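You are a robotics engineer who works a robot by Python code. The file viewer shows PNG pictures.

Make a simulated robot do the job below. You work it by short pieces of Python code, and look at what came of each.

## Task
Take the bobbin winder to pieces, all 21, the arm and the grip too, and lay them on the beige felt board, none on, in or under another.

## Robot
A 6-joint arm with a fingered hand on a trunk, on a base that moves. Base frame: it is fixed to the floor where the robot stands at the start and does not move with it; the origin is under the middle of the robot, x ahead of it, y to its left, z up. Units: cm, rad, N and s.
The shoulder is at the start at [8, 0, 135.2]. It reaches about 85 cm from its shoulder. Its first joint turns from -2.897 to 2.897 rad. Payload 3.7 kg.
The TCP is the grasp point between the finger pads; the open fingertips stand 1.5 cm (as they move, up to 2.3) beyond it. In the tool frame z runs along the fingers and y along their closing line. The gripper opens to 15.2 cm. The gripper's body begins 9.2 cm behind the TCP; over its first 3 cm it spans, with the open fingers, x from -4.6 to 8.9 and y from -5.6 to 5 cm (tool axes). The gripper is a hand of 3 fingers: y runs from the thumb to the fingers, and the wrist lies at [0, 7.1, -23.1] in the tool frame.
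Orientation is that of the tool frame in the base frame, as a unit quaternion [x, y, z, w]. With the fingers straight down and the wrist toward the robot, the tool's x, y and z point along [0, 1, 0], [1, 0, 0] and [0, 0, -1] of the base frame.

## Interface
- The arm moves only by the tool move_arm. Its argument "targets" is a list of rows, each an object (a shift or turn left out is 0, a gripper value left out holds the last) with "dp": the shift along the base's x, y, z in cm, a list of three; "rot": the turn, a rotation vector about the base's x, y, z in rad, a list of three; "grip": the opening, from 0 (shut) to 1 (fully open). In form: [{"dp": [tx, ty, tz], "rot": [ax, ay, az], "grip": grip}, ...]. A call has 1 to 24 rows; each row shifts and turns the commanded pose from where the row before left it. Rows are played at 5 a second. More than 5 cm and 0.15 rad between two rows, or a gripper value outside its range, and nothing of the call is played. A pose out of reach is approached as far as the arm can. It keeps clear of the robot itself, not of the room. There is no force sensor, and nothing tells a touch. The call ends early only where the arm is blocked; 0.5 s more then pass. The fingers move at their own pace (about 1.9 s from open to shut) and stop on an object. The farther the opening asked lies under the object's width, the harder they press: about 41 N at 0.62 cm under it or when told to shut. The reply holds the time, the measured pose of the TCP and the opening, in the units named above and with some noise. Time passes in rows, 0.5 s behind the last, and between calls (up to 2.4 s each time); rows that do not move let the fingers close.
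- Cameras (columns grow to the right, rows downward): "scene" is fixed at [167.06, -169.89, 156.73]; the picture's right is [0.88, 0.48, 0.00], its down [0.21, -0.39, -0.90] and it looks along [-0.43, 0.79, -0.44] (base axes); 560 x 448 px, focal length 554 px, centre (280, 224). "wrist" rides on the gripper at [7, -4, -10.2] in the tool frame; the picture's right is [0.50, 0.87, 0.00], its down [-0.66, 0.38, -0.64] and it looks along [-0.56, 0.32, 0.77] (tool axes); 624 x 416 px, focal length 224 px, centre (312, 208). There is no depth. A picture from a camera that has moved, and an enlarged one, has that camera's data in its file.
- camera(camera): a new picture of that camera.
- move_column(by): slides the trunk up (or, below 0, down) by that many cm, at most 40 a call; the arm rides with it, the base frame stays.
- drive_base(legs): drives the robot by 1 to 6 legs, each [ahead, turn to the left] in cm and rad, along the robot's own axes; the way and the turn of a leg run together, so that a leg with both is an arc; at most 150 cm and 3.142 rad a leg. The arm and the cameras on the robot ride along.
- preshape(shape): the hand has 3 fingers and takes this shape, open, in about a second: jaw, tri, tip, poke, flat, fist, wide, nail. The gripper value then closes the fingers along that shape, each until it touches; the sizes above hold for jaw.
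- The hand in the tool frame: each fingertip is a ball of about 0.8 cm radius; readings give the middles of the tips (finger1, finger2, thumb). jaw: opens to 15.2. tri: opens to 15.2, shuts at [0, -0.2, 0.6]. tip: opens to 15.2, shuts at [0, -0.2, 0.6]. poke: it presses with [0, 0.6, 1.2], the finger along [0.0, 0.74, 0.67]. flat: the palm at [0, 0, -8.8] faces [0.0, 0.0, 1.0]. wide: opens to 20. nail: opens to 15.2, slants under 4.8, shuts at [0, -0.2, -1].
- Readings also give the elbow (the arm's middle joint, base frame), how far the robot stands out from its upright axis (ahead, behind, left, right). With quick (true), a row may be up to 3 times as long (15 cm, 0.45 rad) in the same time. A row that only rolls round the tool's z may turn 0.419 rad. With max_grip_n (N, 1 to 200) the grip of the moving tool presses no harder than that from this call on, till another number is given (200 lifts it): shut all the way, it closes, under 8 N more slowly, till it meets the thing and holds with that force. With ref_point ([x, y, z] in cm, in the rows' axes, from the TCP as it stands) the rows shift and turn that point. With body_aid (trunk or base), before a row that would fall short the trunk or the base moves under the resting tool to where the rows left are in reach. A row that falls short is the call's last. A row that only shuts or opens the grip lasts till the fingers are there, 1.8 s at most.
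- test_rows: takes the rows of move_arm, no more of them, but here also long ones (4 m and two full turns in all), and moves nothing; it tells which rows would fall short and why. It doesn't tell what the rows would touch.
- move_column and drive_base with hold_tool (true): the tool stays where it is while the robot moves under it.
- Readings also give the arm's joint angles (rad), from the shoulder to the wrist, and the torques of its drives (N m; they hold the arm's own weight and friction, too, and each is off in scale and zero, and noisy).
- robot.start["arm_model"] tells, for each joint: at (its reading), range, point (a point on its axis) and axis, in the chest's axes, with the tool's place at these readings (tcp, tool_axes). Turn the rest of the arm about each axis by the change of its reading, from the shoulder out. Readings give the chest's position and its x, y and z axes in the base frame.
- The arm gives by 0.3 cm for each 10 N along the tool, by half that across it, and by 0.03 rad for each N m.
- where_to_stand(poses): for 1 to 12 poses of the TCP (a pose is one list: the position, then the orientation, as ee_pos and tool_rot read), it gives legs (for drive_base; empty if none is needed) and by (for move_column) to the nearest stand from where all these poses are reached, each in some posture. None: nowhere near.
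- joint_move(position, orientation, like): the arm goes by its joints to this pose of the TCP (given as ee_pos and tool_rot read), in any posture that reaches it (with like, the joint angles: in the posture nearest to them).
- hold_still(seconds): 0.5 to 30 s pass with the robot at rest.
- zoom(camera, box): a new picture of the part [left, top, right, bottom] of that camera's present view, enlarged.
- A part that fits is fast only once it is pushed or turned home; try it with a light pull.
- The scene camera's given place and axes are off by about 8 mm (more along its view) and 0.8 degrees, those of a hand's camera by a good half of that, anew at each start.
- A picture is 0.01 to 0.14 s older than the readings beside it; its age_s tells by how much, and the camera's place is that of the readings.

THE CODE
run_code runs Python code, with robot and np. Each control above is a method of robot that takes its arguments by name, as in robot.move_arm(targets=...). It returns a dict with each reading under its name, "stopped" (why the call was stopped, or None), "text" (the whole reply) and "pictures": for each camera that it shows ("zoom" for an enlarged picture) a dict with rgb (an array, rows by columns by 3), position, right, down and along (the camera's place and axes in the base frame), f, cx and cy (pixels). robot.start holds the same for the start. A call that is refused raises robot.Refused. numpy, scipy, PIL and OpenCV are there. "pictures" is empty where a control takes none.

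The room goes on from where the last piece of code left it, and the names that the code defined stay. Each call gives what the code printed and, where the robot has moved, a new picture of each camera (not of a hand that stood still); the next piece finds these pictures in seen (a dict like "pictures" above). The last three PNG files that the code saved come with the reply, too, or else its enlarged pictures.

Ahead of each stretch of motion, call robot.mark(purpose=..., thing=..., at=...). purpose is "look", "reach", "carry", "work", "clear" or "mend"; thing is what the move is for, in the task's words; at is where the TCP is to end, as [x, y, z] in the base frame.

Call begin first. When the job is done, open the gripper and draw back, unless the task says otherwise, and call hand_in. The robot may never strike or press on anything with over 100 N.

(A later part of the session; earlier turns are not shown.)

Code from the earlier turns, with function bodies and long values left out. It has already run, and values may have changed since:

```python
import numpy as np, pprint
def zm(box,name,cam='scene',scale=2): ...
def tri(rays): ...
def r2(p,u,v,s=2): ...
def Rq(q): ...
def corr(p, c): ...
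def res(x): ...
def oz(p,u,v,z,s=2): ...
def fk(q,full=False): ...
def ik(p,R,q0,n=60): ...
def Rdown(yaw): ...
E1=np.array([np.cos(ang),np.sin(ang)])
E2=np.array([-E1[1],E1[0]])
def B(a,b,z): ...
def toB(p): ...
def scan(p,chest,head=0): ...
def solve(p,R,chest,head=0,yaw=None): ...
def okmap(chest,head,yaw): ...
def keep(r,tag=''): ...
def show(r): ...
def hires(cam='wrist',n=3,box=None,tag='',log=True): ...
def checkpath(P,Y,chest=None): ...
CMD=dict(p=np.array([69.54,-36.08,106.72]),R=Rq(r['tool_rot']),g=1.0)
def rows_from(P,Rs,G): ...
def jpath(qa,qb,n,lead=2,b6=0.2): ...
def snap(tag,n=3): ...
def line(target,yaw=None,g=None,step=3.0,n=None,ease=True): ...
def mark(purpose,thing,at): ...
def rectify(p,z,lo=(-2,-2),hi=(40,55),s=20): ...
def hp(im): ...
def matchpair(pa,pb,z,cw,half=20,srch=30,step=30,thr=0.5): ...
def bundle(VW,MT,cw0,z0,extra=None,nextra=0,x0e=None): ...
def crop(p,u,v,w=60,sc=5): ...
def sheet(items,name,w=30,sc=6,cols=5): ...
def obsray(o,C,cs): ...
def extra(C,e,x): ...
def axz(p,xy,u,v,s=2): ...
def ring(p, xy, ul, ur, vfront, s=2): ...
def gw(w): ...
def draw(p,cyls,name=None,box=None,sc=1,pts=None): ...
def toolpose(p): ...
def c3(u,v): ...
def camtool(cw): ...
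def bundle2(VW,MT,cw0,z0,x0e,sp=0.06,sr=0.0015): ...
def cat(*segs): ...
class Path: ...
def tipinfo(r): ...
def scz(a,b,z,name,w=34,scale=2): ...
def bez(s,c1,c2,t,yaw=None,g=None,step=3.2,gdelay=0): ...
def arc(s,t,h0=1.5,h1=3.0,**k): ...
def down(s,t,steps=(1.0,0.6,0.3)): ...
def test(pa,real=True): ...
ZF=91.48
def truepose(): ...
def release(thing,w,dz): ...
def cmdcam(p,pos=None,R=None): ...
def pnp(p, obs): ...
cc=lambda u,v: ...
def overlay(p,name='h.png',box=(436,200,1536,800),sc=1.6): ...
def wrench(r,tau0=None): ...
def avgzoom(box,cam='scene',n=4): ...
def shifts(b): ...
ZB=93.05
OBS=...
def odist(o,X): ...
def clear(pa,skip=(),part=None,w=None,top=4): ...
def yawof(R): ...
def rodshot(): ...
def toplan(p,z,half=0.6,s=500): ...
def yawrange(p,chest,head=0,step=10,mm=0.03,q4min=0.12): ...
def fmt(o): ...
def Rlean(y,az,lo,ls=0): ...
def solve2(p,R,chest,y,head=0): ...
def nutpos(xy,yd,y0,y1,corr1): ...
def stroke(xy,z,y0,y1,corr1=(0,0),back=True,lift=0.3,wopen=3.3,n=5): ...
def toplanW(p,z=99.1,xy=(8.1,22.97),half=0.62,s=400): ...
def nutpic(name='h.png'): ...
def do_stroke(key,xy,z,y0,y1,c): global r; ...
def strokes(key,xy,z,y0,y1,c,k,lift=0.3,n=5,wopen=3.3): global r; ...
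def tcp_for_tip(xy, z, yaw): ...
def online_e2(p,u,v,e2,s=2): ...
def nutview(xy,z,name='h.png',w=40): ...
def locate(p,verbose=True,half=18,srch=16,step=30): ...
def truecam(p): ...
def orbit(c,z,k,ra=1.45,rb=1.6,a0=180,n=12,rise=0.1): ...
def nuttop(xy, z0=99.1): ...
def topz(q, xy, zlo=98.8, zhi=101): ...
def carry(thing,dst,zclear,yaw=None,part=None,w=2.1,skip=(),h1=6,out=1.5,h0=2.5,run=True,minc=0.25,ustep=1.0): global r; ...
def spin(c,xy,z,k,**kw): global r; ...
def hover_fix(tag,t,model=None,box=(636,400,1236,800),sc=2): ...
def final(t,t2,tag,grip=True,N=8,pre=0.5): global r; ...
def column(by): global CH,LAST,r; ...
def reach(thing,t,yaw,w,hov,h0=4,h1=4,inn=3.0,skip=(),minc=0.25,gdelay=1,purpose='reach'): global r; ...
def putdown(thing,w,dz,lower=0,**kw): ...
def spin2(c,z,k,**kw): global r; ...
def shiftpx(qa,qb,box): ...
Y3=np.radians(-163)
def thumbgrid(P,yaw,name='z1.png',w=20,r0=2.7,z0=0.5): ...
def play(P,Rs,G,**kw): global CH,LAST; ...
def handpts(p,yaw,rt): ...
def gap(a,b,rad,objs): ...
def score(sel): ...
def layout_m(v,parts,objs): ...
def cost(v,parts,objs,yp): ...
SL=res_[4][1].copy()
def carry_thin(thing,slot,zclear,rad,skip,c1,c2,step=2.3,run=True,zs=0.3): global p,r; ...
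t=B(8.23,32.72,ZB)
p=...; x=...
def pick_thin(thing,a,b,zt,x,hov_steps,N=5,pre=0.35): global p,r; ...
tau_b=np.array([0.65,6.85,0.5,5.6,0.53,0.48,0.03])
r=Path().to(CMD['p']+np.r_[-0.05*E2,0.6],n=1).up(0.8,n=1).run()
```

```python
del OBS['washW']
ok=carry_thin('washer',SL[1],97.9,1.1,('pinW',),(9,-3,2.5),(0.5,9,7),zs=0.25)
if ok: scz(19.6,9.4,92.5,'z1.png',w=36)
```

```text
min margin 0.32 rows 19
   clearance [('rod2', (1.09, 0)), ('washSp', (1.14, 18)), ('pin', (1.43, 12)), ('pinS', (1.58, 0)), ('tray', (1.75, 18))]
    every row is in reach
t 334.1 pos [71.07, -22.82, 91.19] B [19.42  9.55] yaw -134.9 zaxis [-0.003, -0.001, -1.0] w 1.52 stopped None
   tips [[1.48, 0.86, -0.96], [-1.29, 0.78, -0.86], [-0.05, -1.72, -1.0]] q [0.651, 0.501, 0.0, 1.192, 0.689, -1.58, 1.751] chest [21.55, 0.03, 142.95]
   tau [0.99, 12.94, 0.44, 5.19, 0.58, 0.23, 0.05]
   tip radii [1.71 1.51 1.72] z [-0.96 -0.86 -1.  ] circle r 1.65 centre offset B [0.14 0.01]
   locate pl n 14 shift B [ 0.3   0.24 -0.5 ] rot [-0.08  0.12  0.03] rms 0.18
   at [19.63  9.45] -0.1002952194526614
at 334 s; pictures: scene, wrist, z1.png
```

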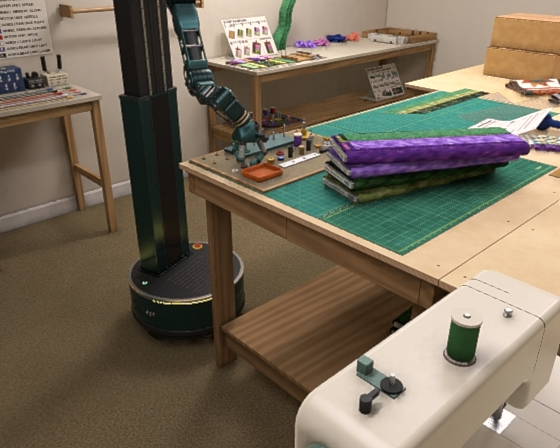

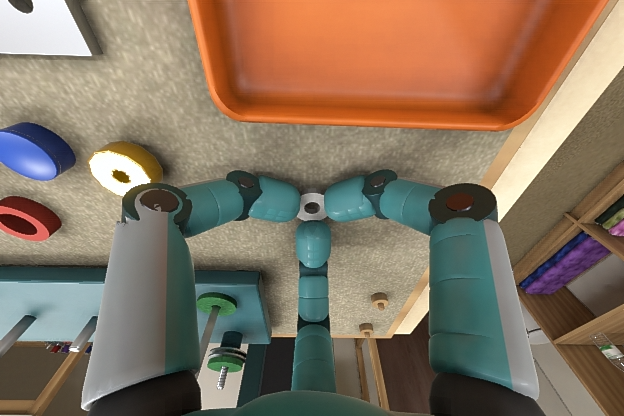

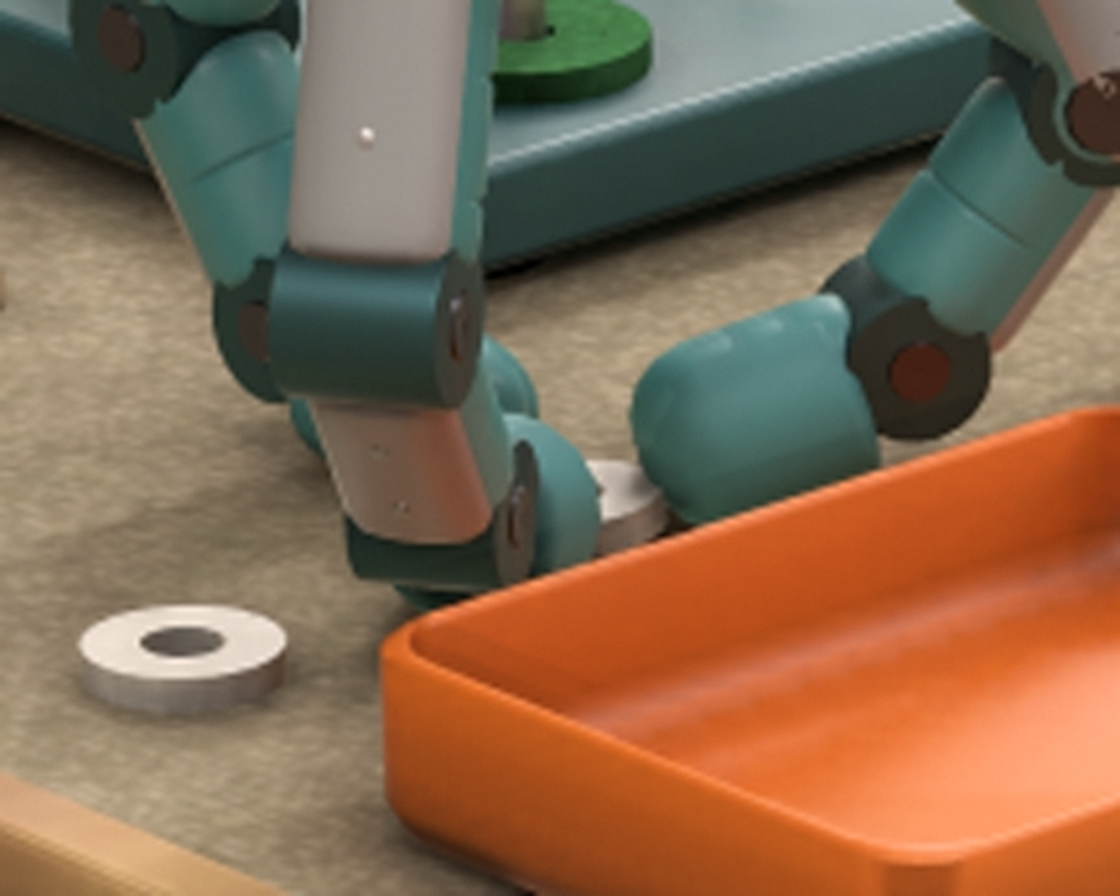

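```python
r=putdown('washer',2.8,2.4); OBS['washWp']=[('c',19.7,9.45,1.1,ZF+0.42)]
SH=np.r_[0.22*E1+0.18*E2,-0.38]
t=B(4.94,16.6,94.9)
if reach('felt disc',t,Y3,4.1,3.3,h0=7,h1=4.5,inn=3,minc=0.6):
    p=snap('v45'); x=locate(p)
    draw(truecam(p),[(4.94,16.6,95.65,1.45),(4.94,16.6,97.05,0.22),(4.94,16.6,95.05,1.6)],'h.png',box=(736,400,1136,700),sc=3)
scz(19.6,8,92.5,'z1.png',w=36);
```

```text
min margin 0.19 rows 7
   clearance [('pin', (1.33, 5)), ('tray', (2.48, 0)), ('post', (2.5, 6)), ('washWp', (2.55, 0))]
    every row is in reach
t 337.9 pos [58.93, -11.81, 98.2] B [ 4.64 16.62] yaw -162.8 zaxis [0.007, -0.0, -1.0] w 3.99 stopped None
   tips [[2.46, 1.37, -0.95], [-2.54, 1.4, -1.01], [-0.02, -2.86, -0.97]] q [0.55, -0.012, 0.0, 2.206, 0.51, -1.67, 2.478] chest [21.52, 0.07, 142.95]
   tau [0.24, 5.83, 0.54, 4.95, 0.36, 0.4, 0.11]
   locate v45 n 39 shift B [ 0.06  0.25 -0.38] rot [-0.   -0.21  0.01] rms 0.15
at 338 s; pictures: scene, wrist, h.png, z1.png
```

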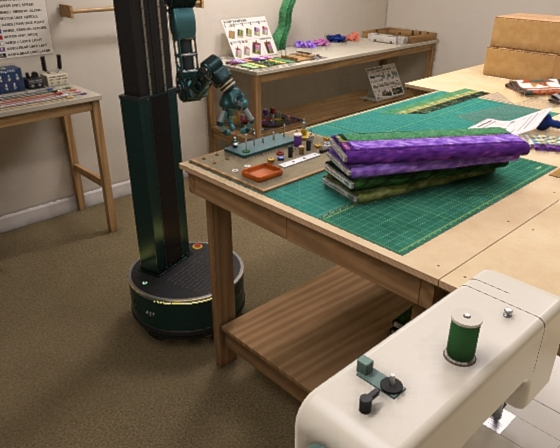

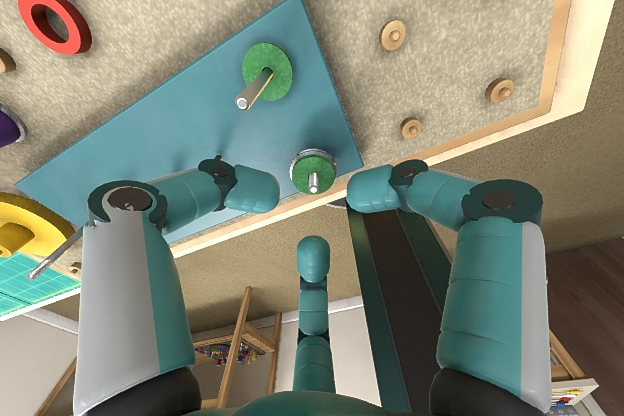

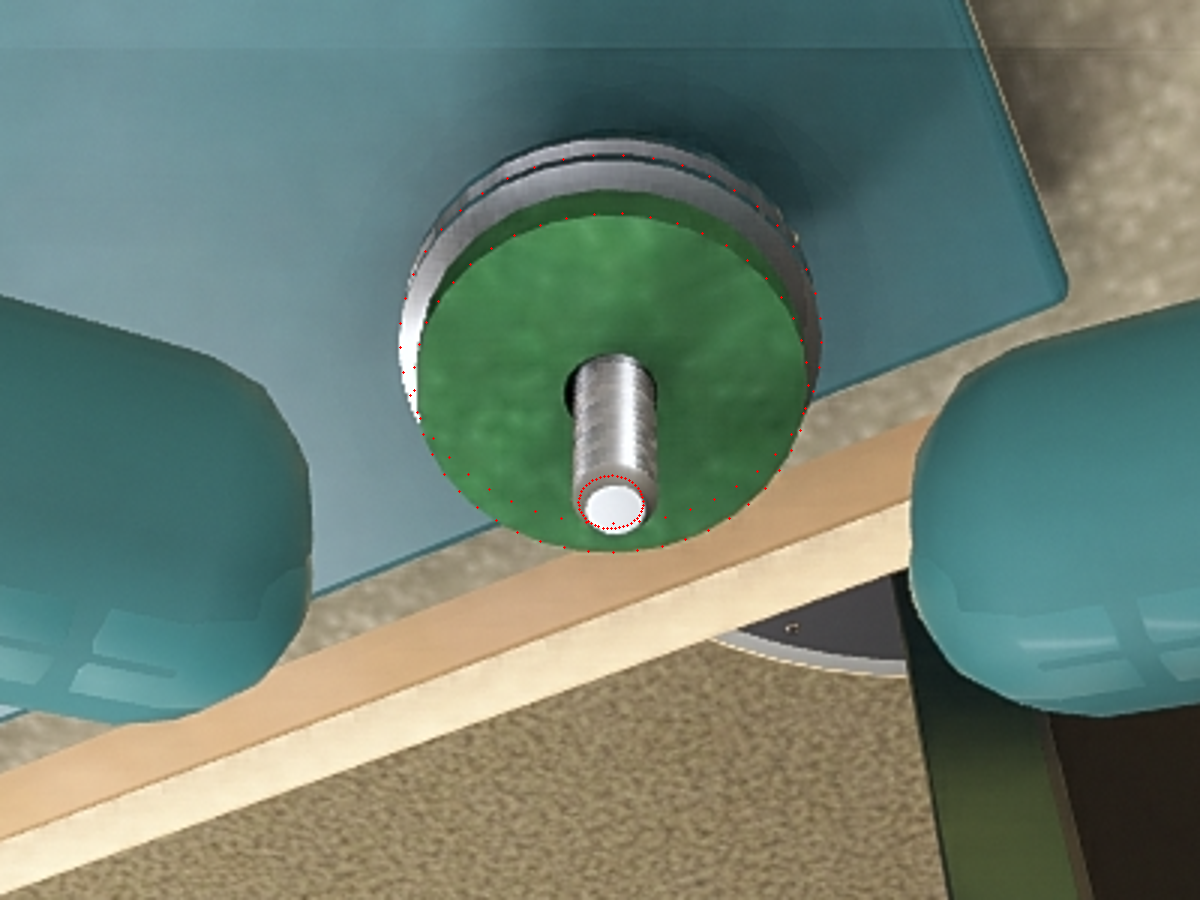

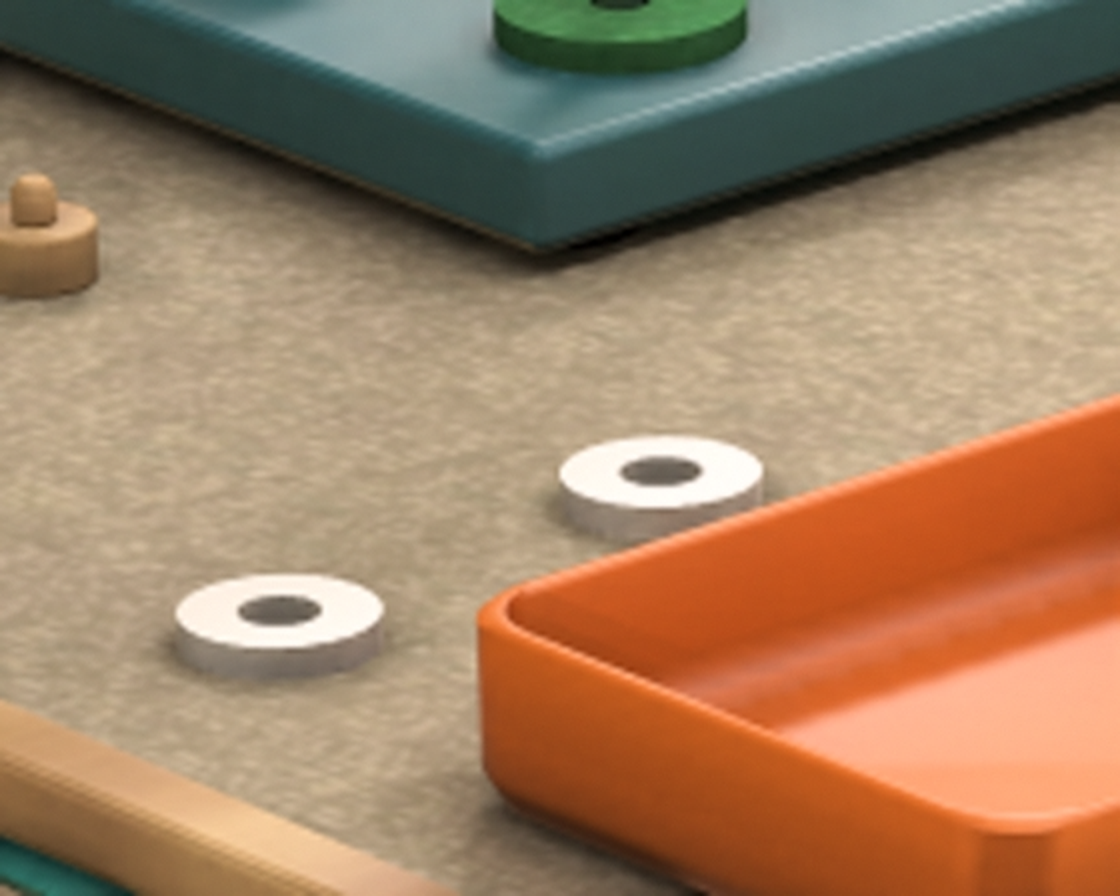

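```python
x[:2]=0.16*E1+0.22*E2
pick_thin('felt disc',4.94,16.6,95.03,x,(1.4,0.45))
zm([234,156,390,260],'z3.png',cam='wrist')
mark('work','felt disc',CMD['p']+[0,0,0.8]); r=Path().up(0.8,n=1).run(); show(r); tipinfo(r)
scz(4.94,16.6,95.7,'z1.png',w=22)
zm([234,156,390,260],'z2.png',cam='wrist');
```

```text
locate pk n 44 shift B [ 0.3   0.36 -0.41] rot [ 0.04 -0.09  0.06] rms 0.19
   pre [ 5.08 16.74] 95.42832399495721 ee z 95.41
t 340.1 pos [58.89, -11.74, 95.06] B [ 4.58 16.68] yaw -162.6 zaxis [0.007, -0.0, -1.0] w 2.31 stopped None
   tips [[1.76, 0.99, -1.03], [-1.65, 0.99, -0.91], [0.04, -2.1, -1.02]] q [0.555, -0.051, 0.0, 2.119, 0.51, -1.564, 2.414] chest [21.54, 0.05, 142.95]
   tau [0.65, 4.29, 0.51, 5.29, 0.42, 0.36, 0.05]
   tip radii [2.02 1.92 2.1 ] z [-1.03 -0.91 -1.02] circle r 2.02 centre offset B [0.1 0. ]
   locate pk2 n 32 shift B [ 0.22  0.3  -0.36] rot [ 0.02 -0.19  0.09] rms 0.21
   grasp [ 4.86 16.54] 95.08056641739834
t 340.7 pos [58.87, -11.84, 95.66] B [ 4.59 16.58] yaw -162.6 zaxis [0.007, -0.0, -1.0] w 2.3 stopped None
   tips [[1.76, 0.99, -1.03], [-1.65, 0.99, -0.91], [0.04, -2.1, -1.02]] q [0.555, -0.044, 0.0, 2.14, 0.51, -1.587, 2.426] chest [21.55, 0.04, 142.95]
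   tau [0.57, 5.16, 0.5, 5.71, 0.41, 0.31, 0.1]
   tip radii [2.02 1.92 2.1 ] z [-1.03 -0.91 -1.02] circle r 2.02 centre offset B [0.1 0. ]
at 341 s; pictures: scene, wrist, z3.png, z1.png, z2.png
```

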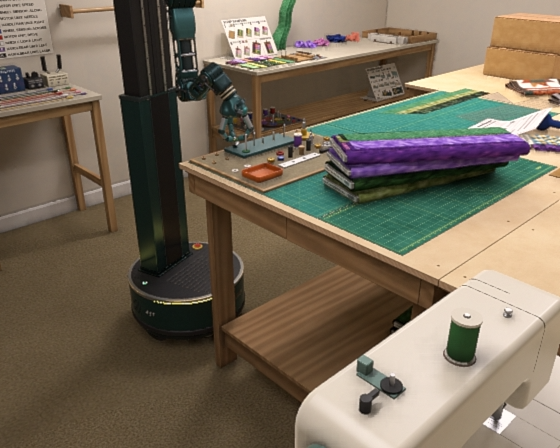

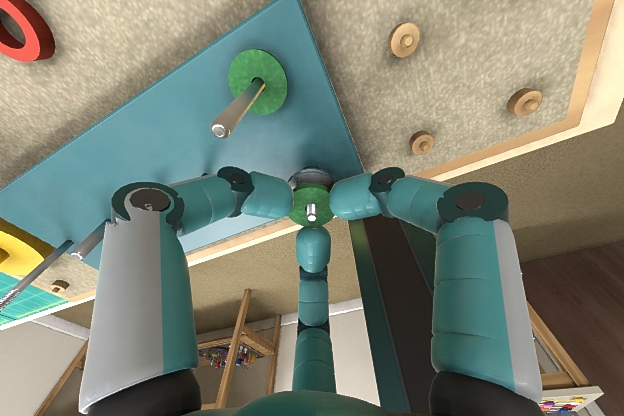

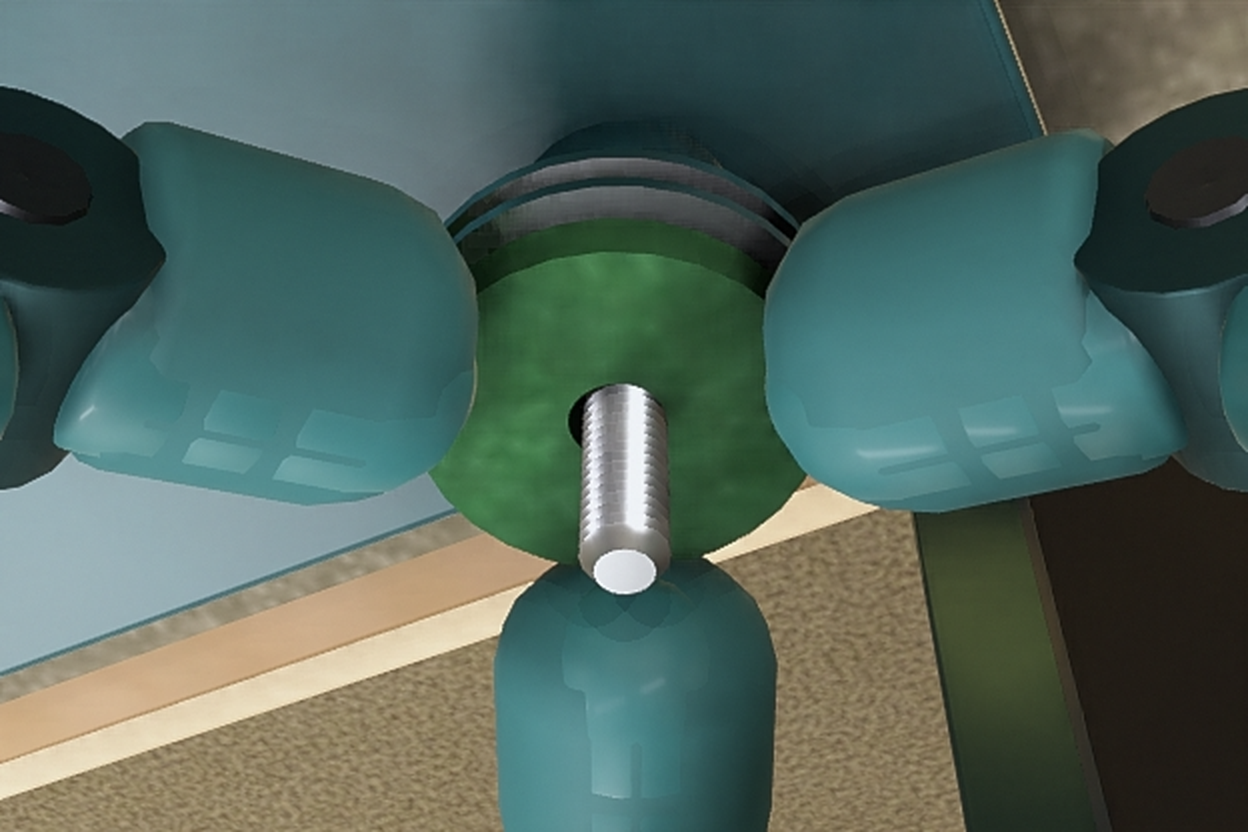

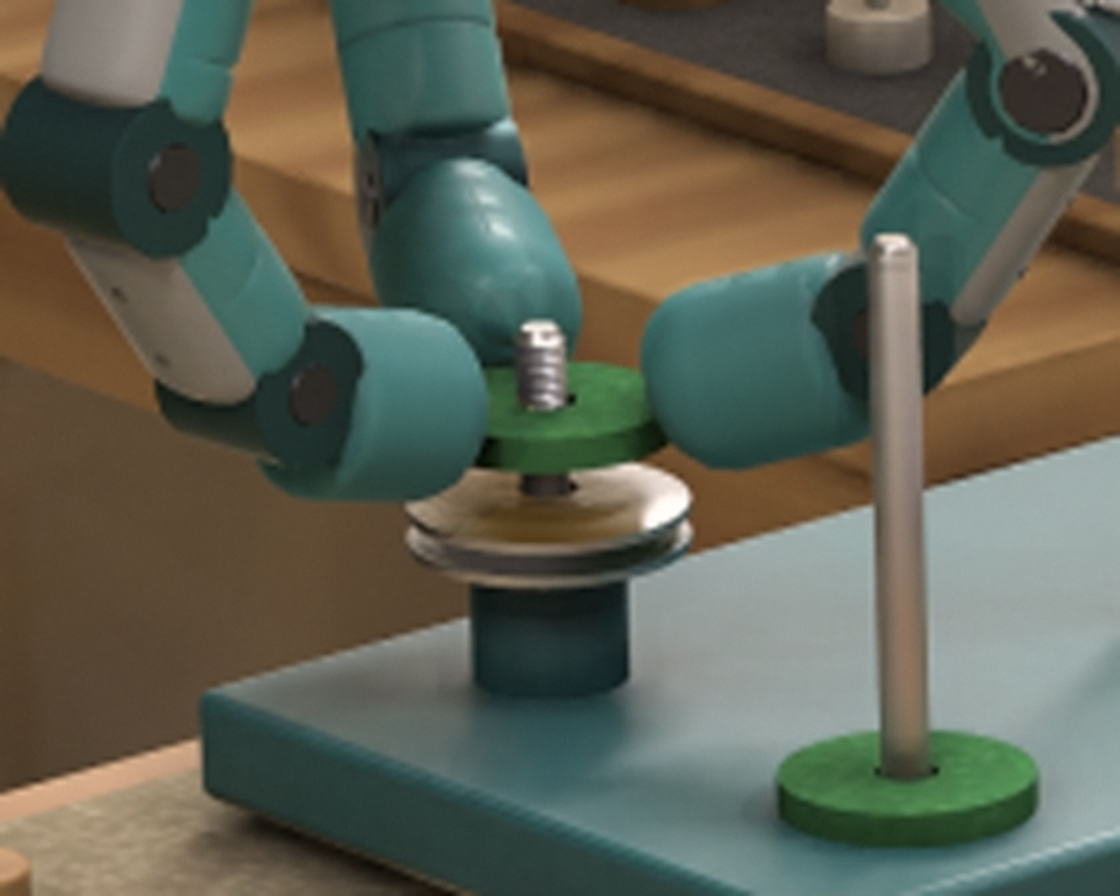

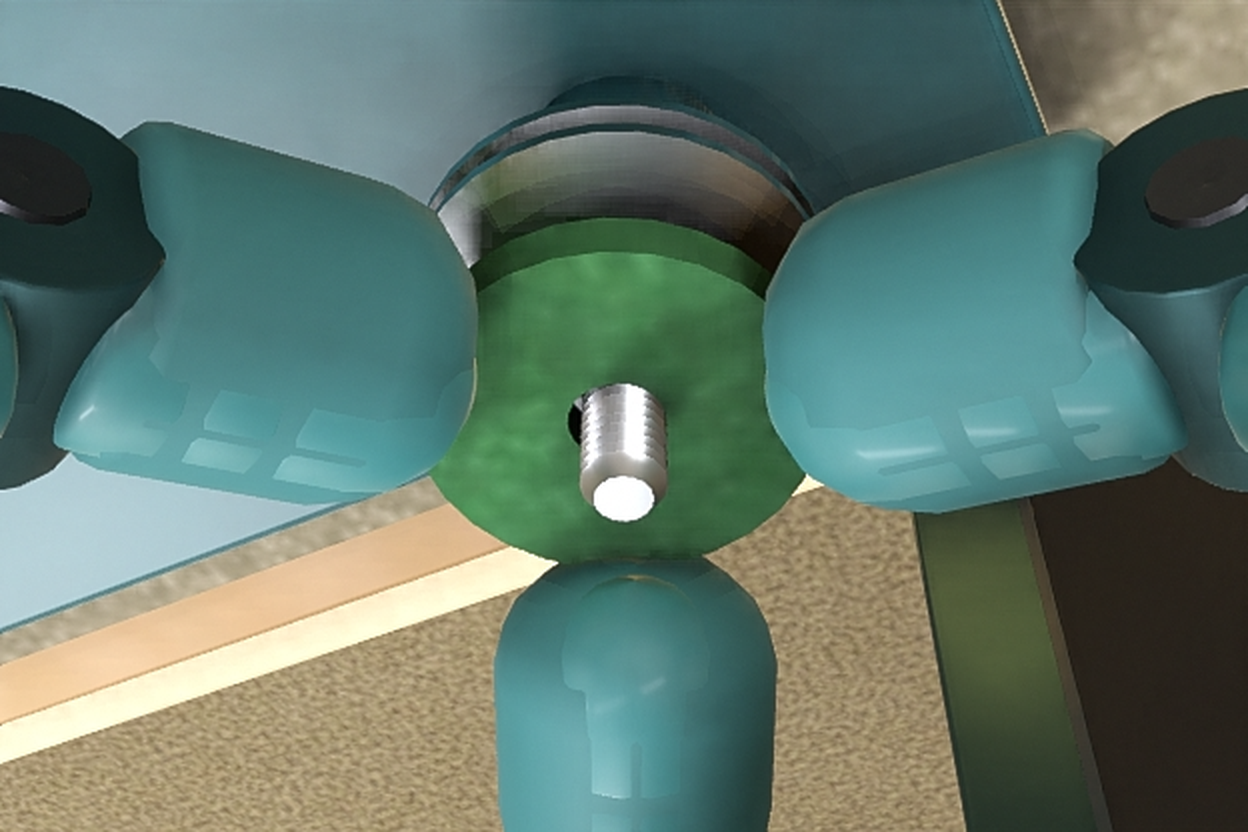

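```python
del OBS['felt2']
ok=carry_thin('felt disc',SL[2],98.2,1.45,('post','discs'),(1,-1.5,4.5),(-1,-0.5,10.5),zs=0.35,step=2.5)
if ok: scz(21.5,13.9,92.5,'z1.png',w=36)
```

```text
min margin 0.25 rows 15
   clearance [('tray', (0.72, 13)), ('n3p', (0.72, 14)), ('washWp', (0.87, 14)), ('pin', (1.43, 8)), ('bridgep', (1.63, 14))]
    every row is in reach
t 344.1 pos [74.12, -18.81, 91.36] B [21.2  14.26] yaw -158.2 zaxis [0.004, -0.001, -1.0] w 2.29 stopped None
   tips [[1.55, 0.99, -0.92], [-1.71, 1.07, -0.98], [0.04, -2.1, -1.02]] q [0.517, 0.421, 0.0, 1.333, 0.548, -1.307, 2.224] chest [21.62, -0.02, 142.96]
   tau [0.57, 11.3, 0.3, 6.16, 0.43, 0.27, 0.08]
   tip radii [1.84 2.02 2.1 ] z [-0.92 -0.98 -1.02] circle r 1.99 centre offset B [0.02 0.16]
   locate pl n 33 shift B [ 0.14  0.32 -0.49] rot [ 0.02 -0.18 -0.07] rms 0.15
   at [21.39 14.07] 0.010222206396377942
at 344 s; pictures: scene, wrist, z1.png
```

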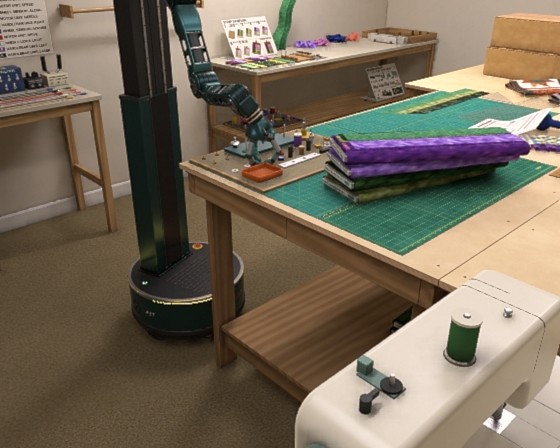

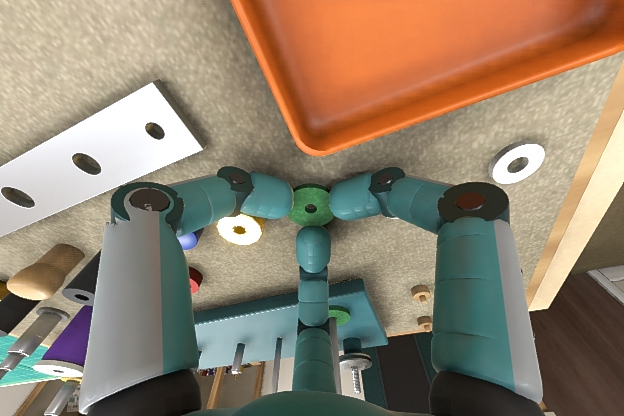

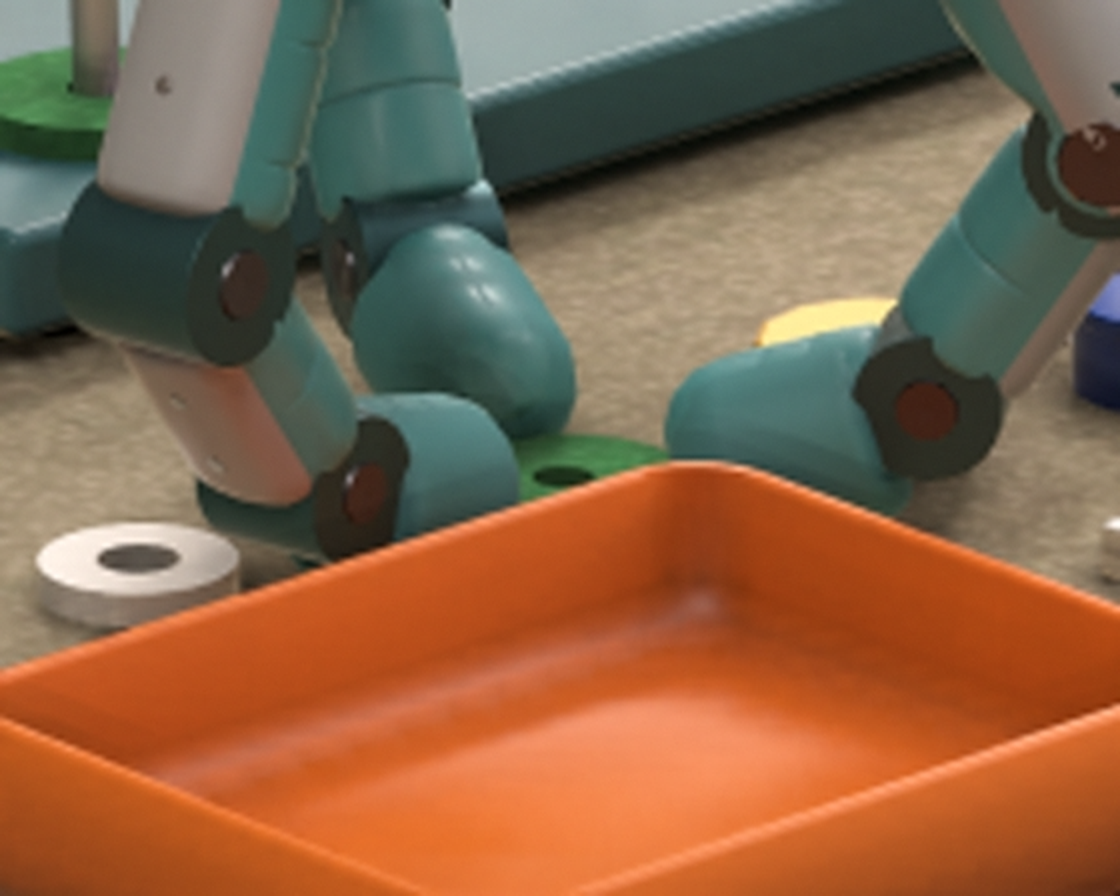

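```python
r=putdown('felt disc',3.4,2.6); OBS['felt2p']=[('c',21.4,14.2,1.45,ZF+0.42)]
SH=np.r_[0.12*E1+0.25*E2,-0.38]
t=B(4.94,16.6,94.5)
if reach('tension disc',t,Y3,4.3,3.7,h0=7,h1=4.5,inn=3,minc=0.6):
    p=snap('v46'); x=locate(p)
    draw(truecam(p),[(4.94,16.6,95.25,0.35),(4.94,16.6,97.05,0.22),(4.94,16.6,95.05,1.6)],'h.png',box=(736,400,1136,700),sc=3)
scz(20,13,92.5,'z1.png',w=44);
```

```text
min margin 0.26 rows 7
   clearance [('pin', (1.22, 2)), ('tray', (1.68, 0)), ('n3p', (2.16, 0)), ('post', (2.6, 6))]
    every row is in reach
t 347.8 pos [58.92, -11.88, 98.43] B [ 4.65 16.55] yaw -162.6 zaxis [0.006, -0.002, -1.0] w 4.11 stopped None
   tips [[2.62, 1.46, -0.99], [-2.59, 1.46, -0.9], [-0.05, -3.01, -1.04]] q [0.553, -0.007, 0.0, 2.213, 0.511, -1.682, 2.48] chest [21.57, 0.01, 142.96]
   tau [0.3, 5.83, 0.55, 5.15, 0.35, 0.33, 0.1]
   locate v46 n 39 shift B [ 0.03  0.23 -0.05] rot [-0.05 -0.23  0.12] rms 0.14
at 348 s; pictures: scene, wrist, h.png, z1.png
```

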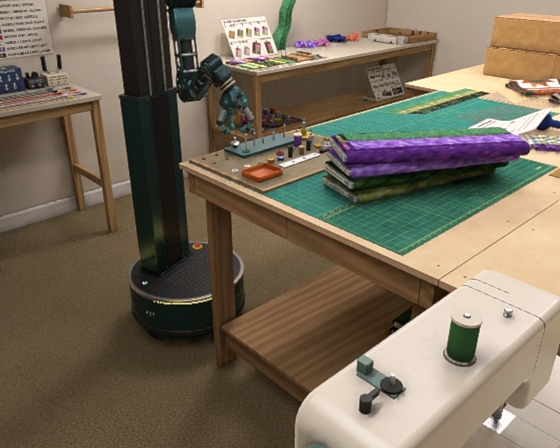

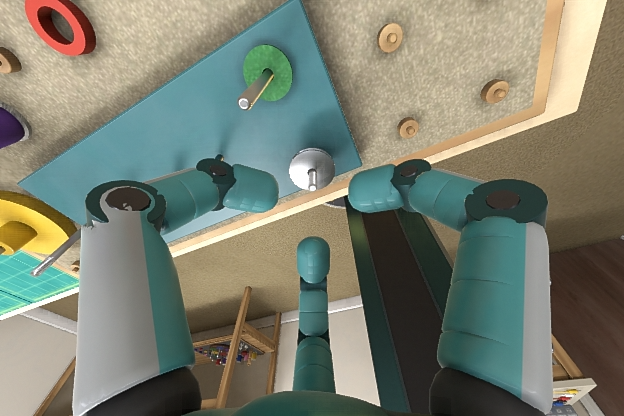

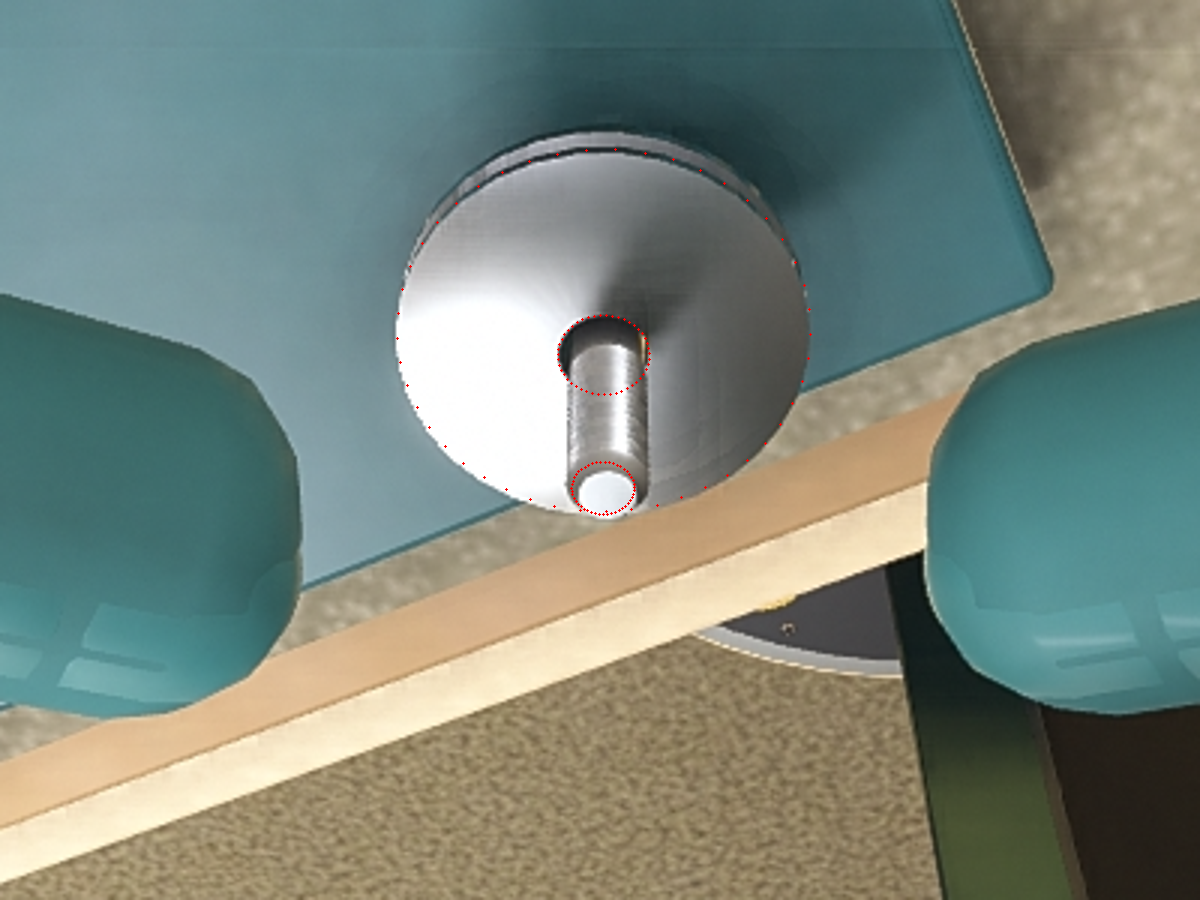

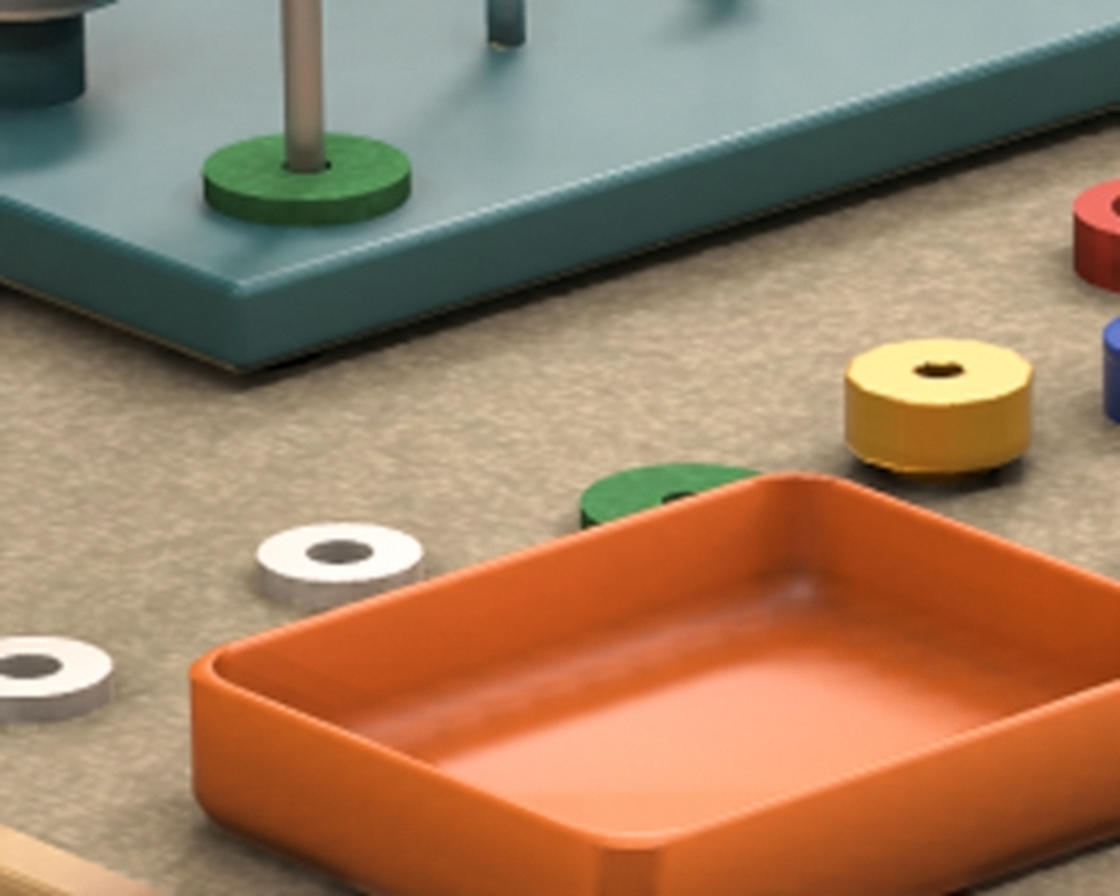

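```python
x[:3]=np.r_[0.2*E1+0.3*E2,-0.3]
pick_thin('tension disc',4.94,16.58,94.36,x,(1.7,0.5))
mark('work','tension disc',CMD['p']+[0,0,0.8]); r=Path().up(0.8,n=1).run(); show(r); tipinfo(r)
scz(4.94,16.6,95.5,'z1.png',w=22)
zm([234,156,390,260],'z2.png',cam='wrist');
```

```text
locate pk n 26 shift B [ 0.11  0.21 -0.38] rot [0.03 0.01 0.17] rms 0.26
   pre [ 4.85 16.49] 94.70580823526367 ee z 94.54
t 349.9 pos [58.97, -11.73, 94.38] B [ 4.65 16.71] yaw -162.6 zaxis [0.003, 0.0, -1.0] w 2.89 stopped None
   tips [[1.86, 1.12, -1.11], [-1.8, 1.11, -1.02], [-0.03, -2.33, -1.05]] q [0.55, -0.056, 0.0, 2.094, 0.508, -1.536, 2.402] chest [21.57, -0.01, 142.96]
   tau [0.73, 4.59, 0.49, 5.6, 0.47, 0.45, 0.03]
   tip radii [2.17 2.11 2.33] z [-1.11 -1.02 -1.05] circle r 2.21 centre offset B [0.12 0.04]
   locate pk2 n 27 shift B [ 0.09  0.22 -0.38] rot [-0.04 -0.11  0.17] rms 0.18
   grasp [ 4.92 16.59] 94.36766949607703
t 350.5 pos [58.8, -11.82, 94.98] B [ 4.52 16.58] yaw -162.6 zaxis [0.003, 0.0, -1.0] w 2.74 stopped None
   tips [[1.78, 1.24, -0.93], [-1.83, 1.0, -0.96], [-0.03, -2.33, -1.05]] q [0.552, -0.051, 0.0, 2.119, 0.508, -1.562, 2.414] chest [21.6, -0.02, 142.96]
   tau [0.45, 5.43, 0.42, 5.48, 0.42, 0.3, 0.09]
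   tip radii [2.17 2.09 2.33] z [-0.93 -0.96 -1.05] circle r 2.20 centre offset B [0.14 0.03]
at 351 s; pictures: scene, wrist, z1.png, z2.png
```

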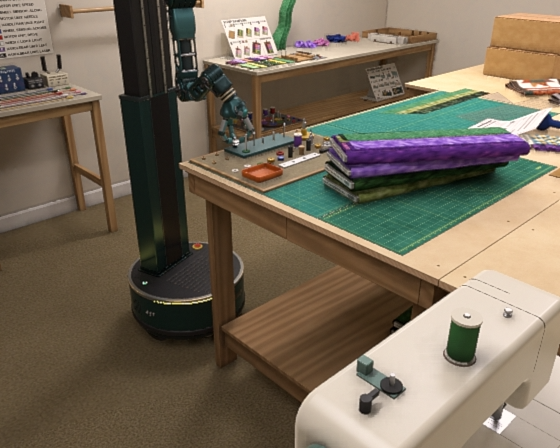

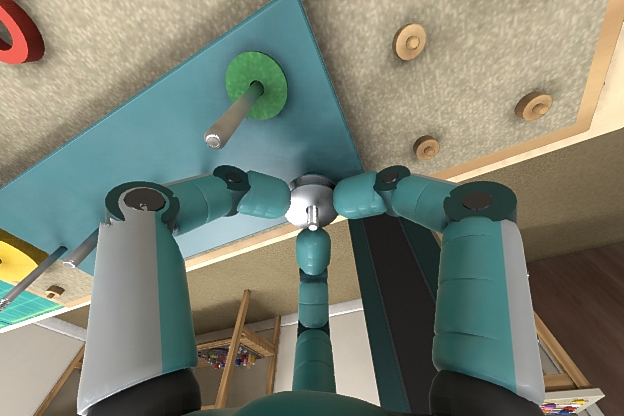

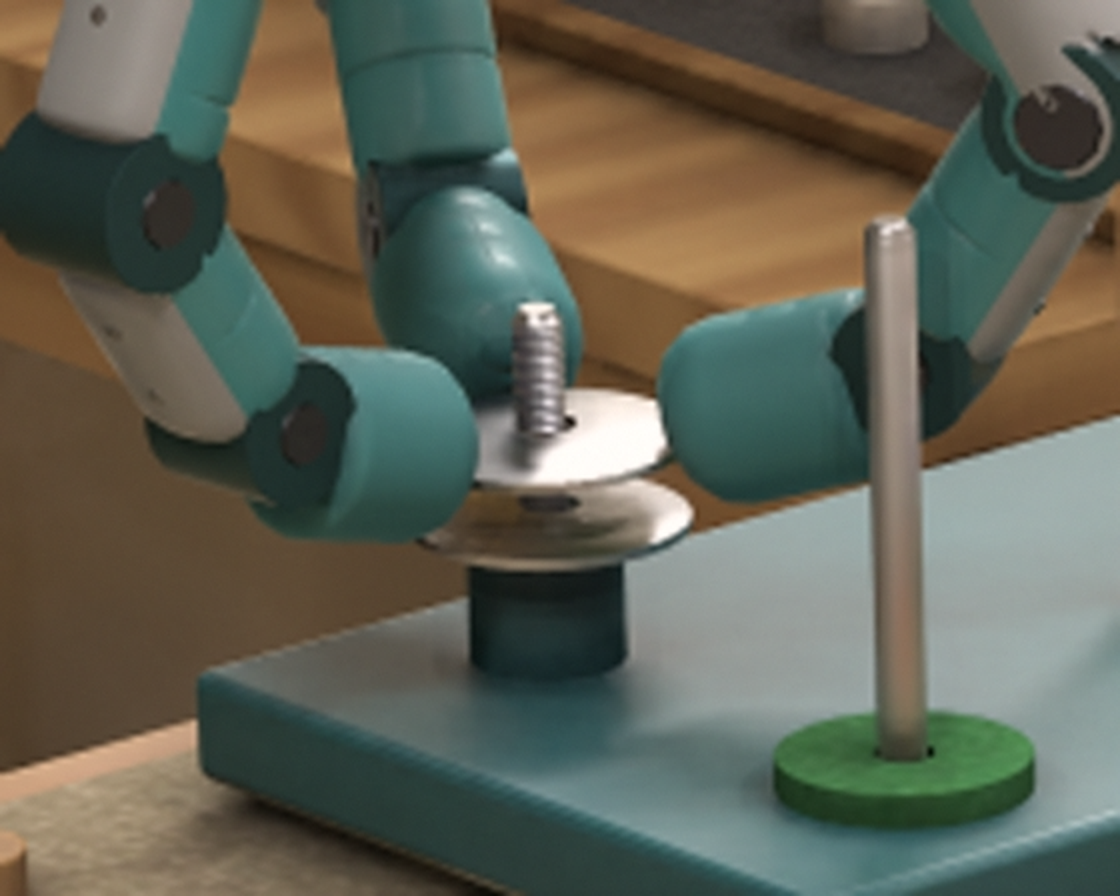

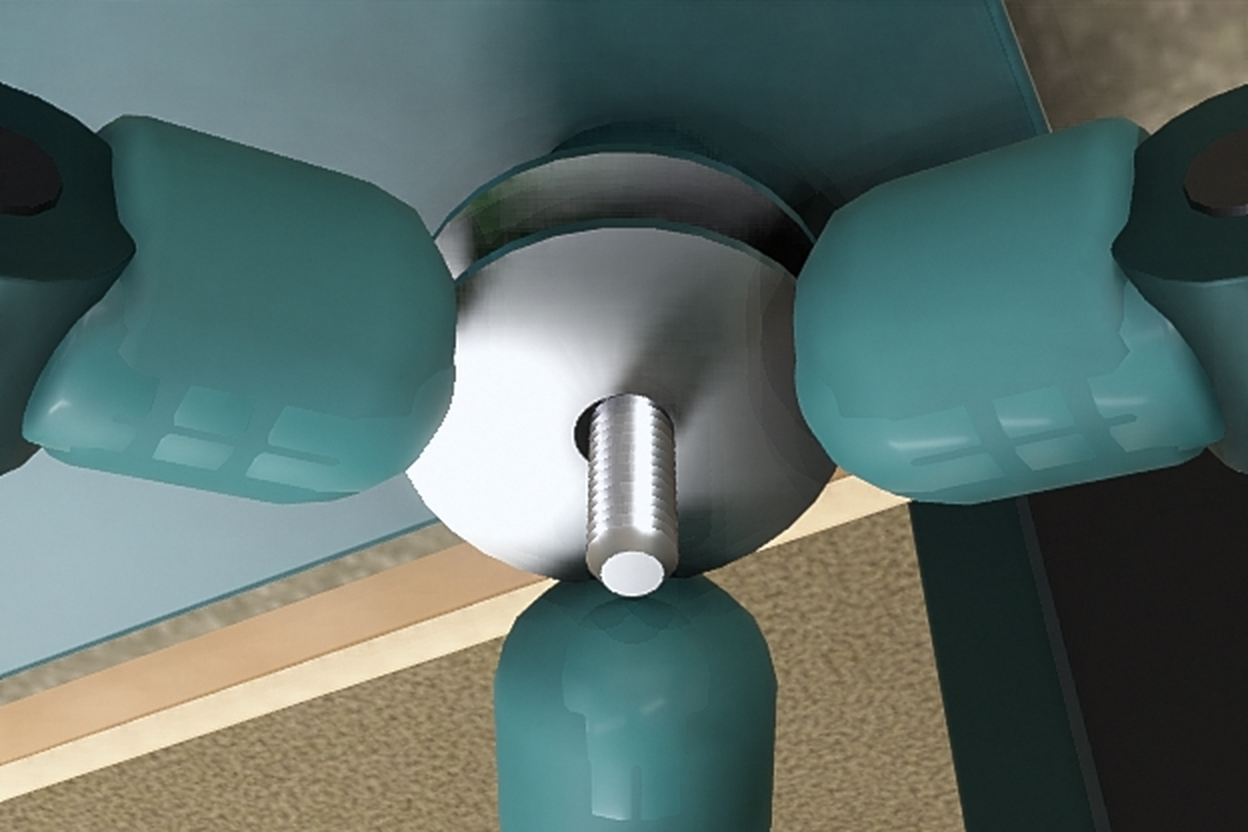

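```python
r=Path().to(CMD['p']+np.r_[-0.04*E2,0.8],n=1).run()
ok=carry_thin('tension disc',SL[3],98.0,1.6,('post','discs'),(0.5,-3,4.0),(-2,-0.5,9),zs=0.3,step=2.3)
if ok: scz(15.7,10.8,92.5,'z1.png',w=36); zm([234,156,390,260],'z2.png',cam='wrist')
```

```text
min margin 0.2 rows 13
   clearance [('pegs', (1.22, 12)), ('base', (1.29, 12)), ('pin', (1.36, 4)), ('felt2p', (1.58, 12)), ('washWp', (1.62, 12))]
    every row is in reach
t 354.3 pos [67.63, -20.33, 91.4] B [15.41 10.95] yaw -142.3 zaxis [-0.004, -0.0, -1.0] w 2.73 stopped None
   tips [[1.78, 1.24, -0.93], [-1.83, 1.0, -0.96], [0.03, -2.15, -1.06]] q [0.648, 0.335, 0.0, 1.477, 0.667, -1.59, 1.927] chest [21.56, -0.09, 143.0]
   tau [0.72, 10.04, 0.36, 5.31, 0.55, 0.28, 0.01]
   tip radii [2.17 2.09 2.15] z [-0.93 -0.96 -1.06] circle r 2.14 centre offset B [ 0.05 -0.02]
   locate pl n 57 shift B [ 0.2   0.2  -0.31] rot [-0.12  0.21 -0.37] rms 0.13
   at [15.61 10.86] 0.1417105773554681
at 354 s; pictures: scene, wrist, z1.png, z2.png
```

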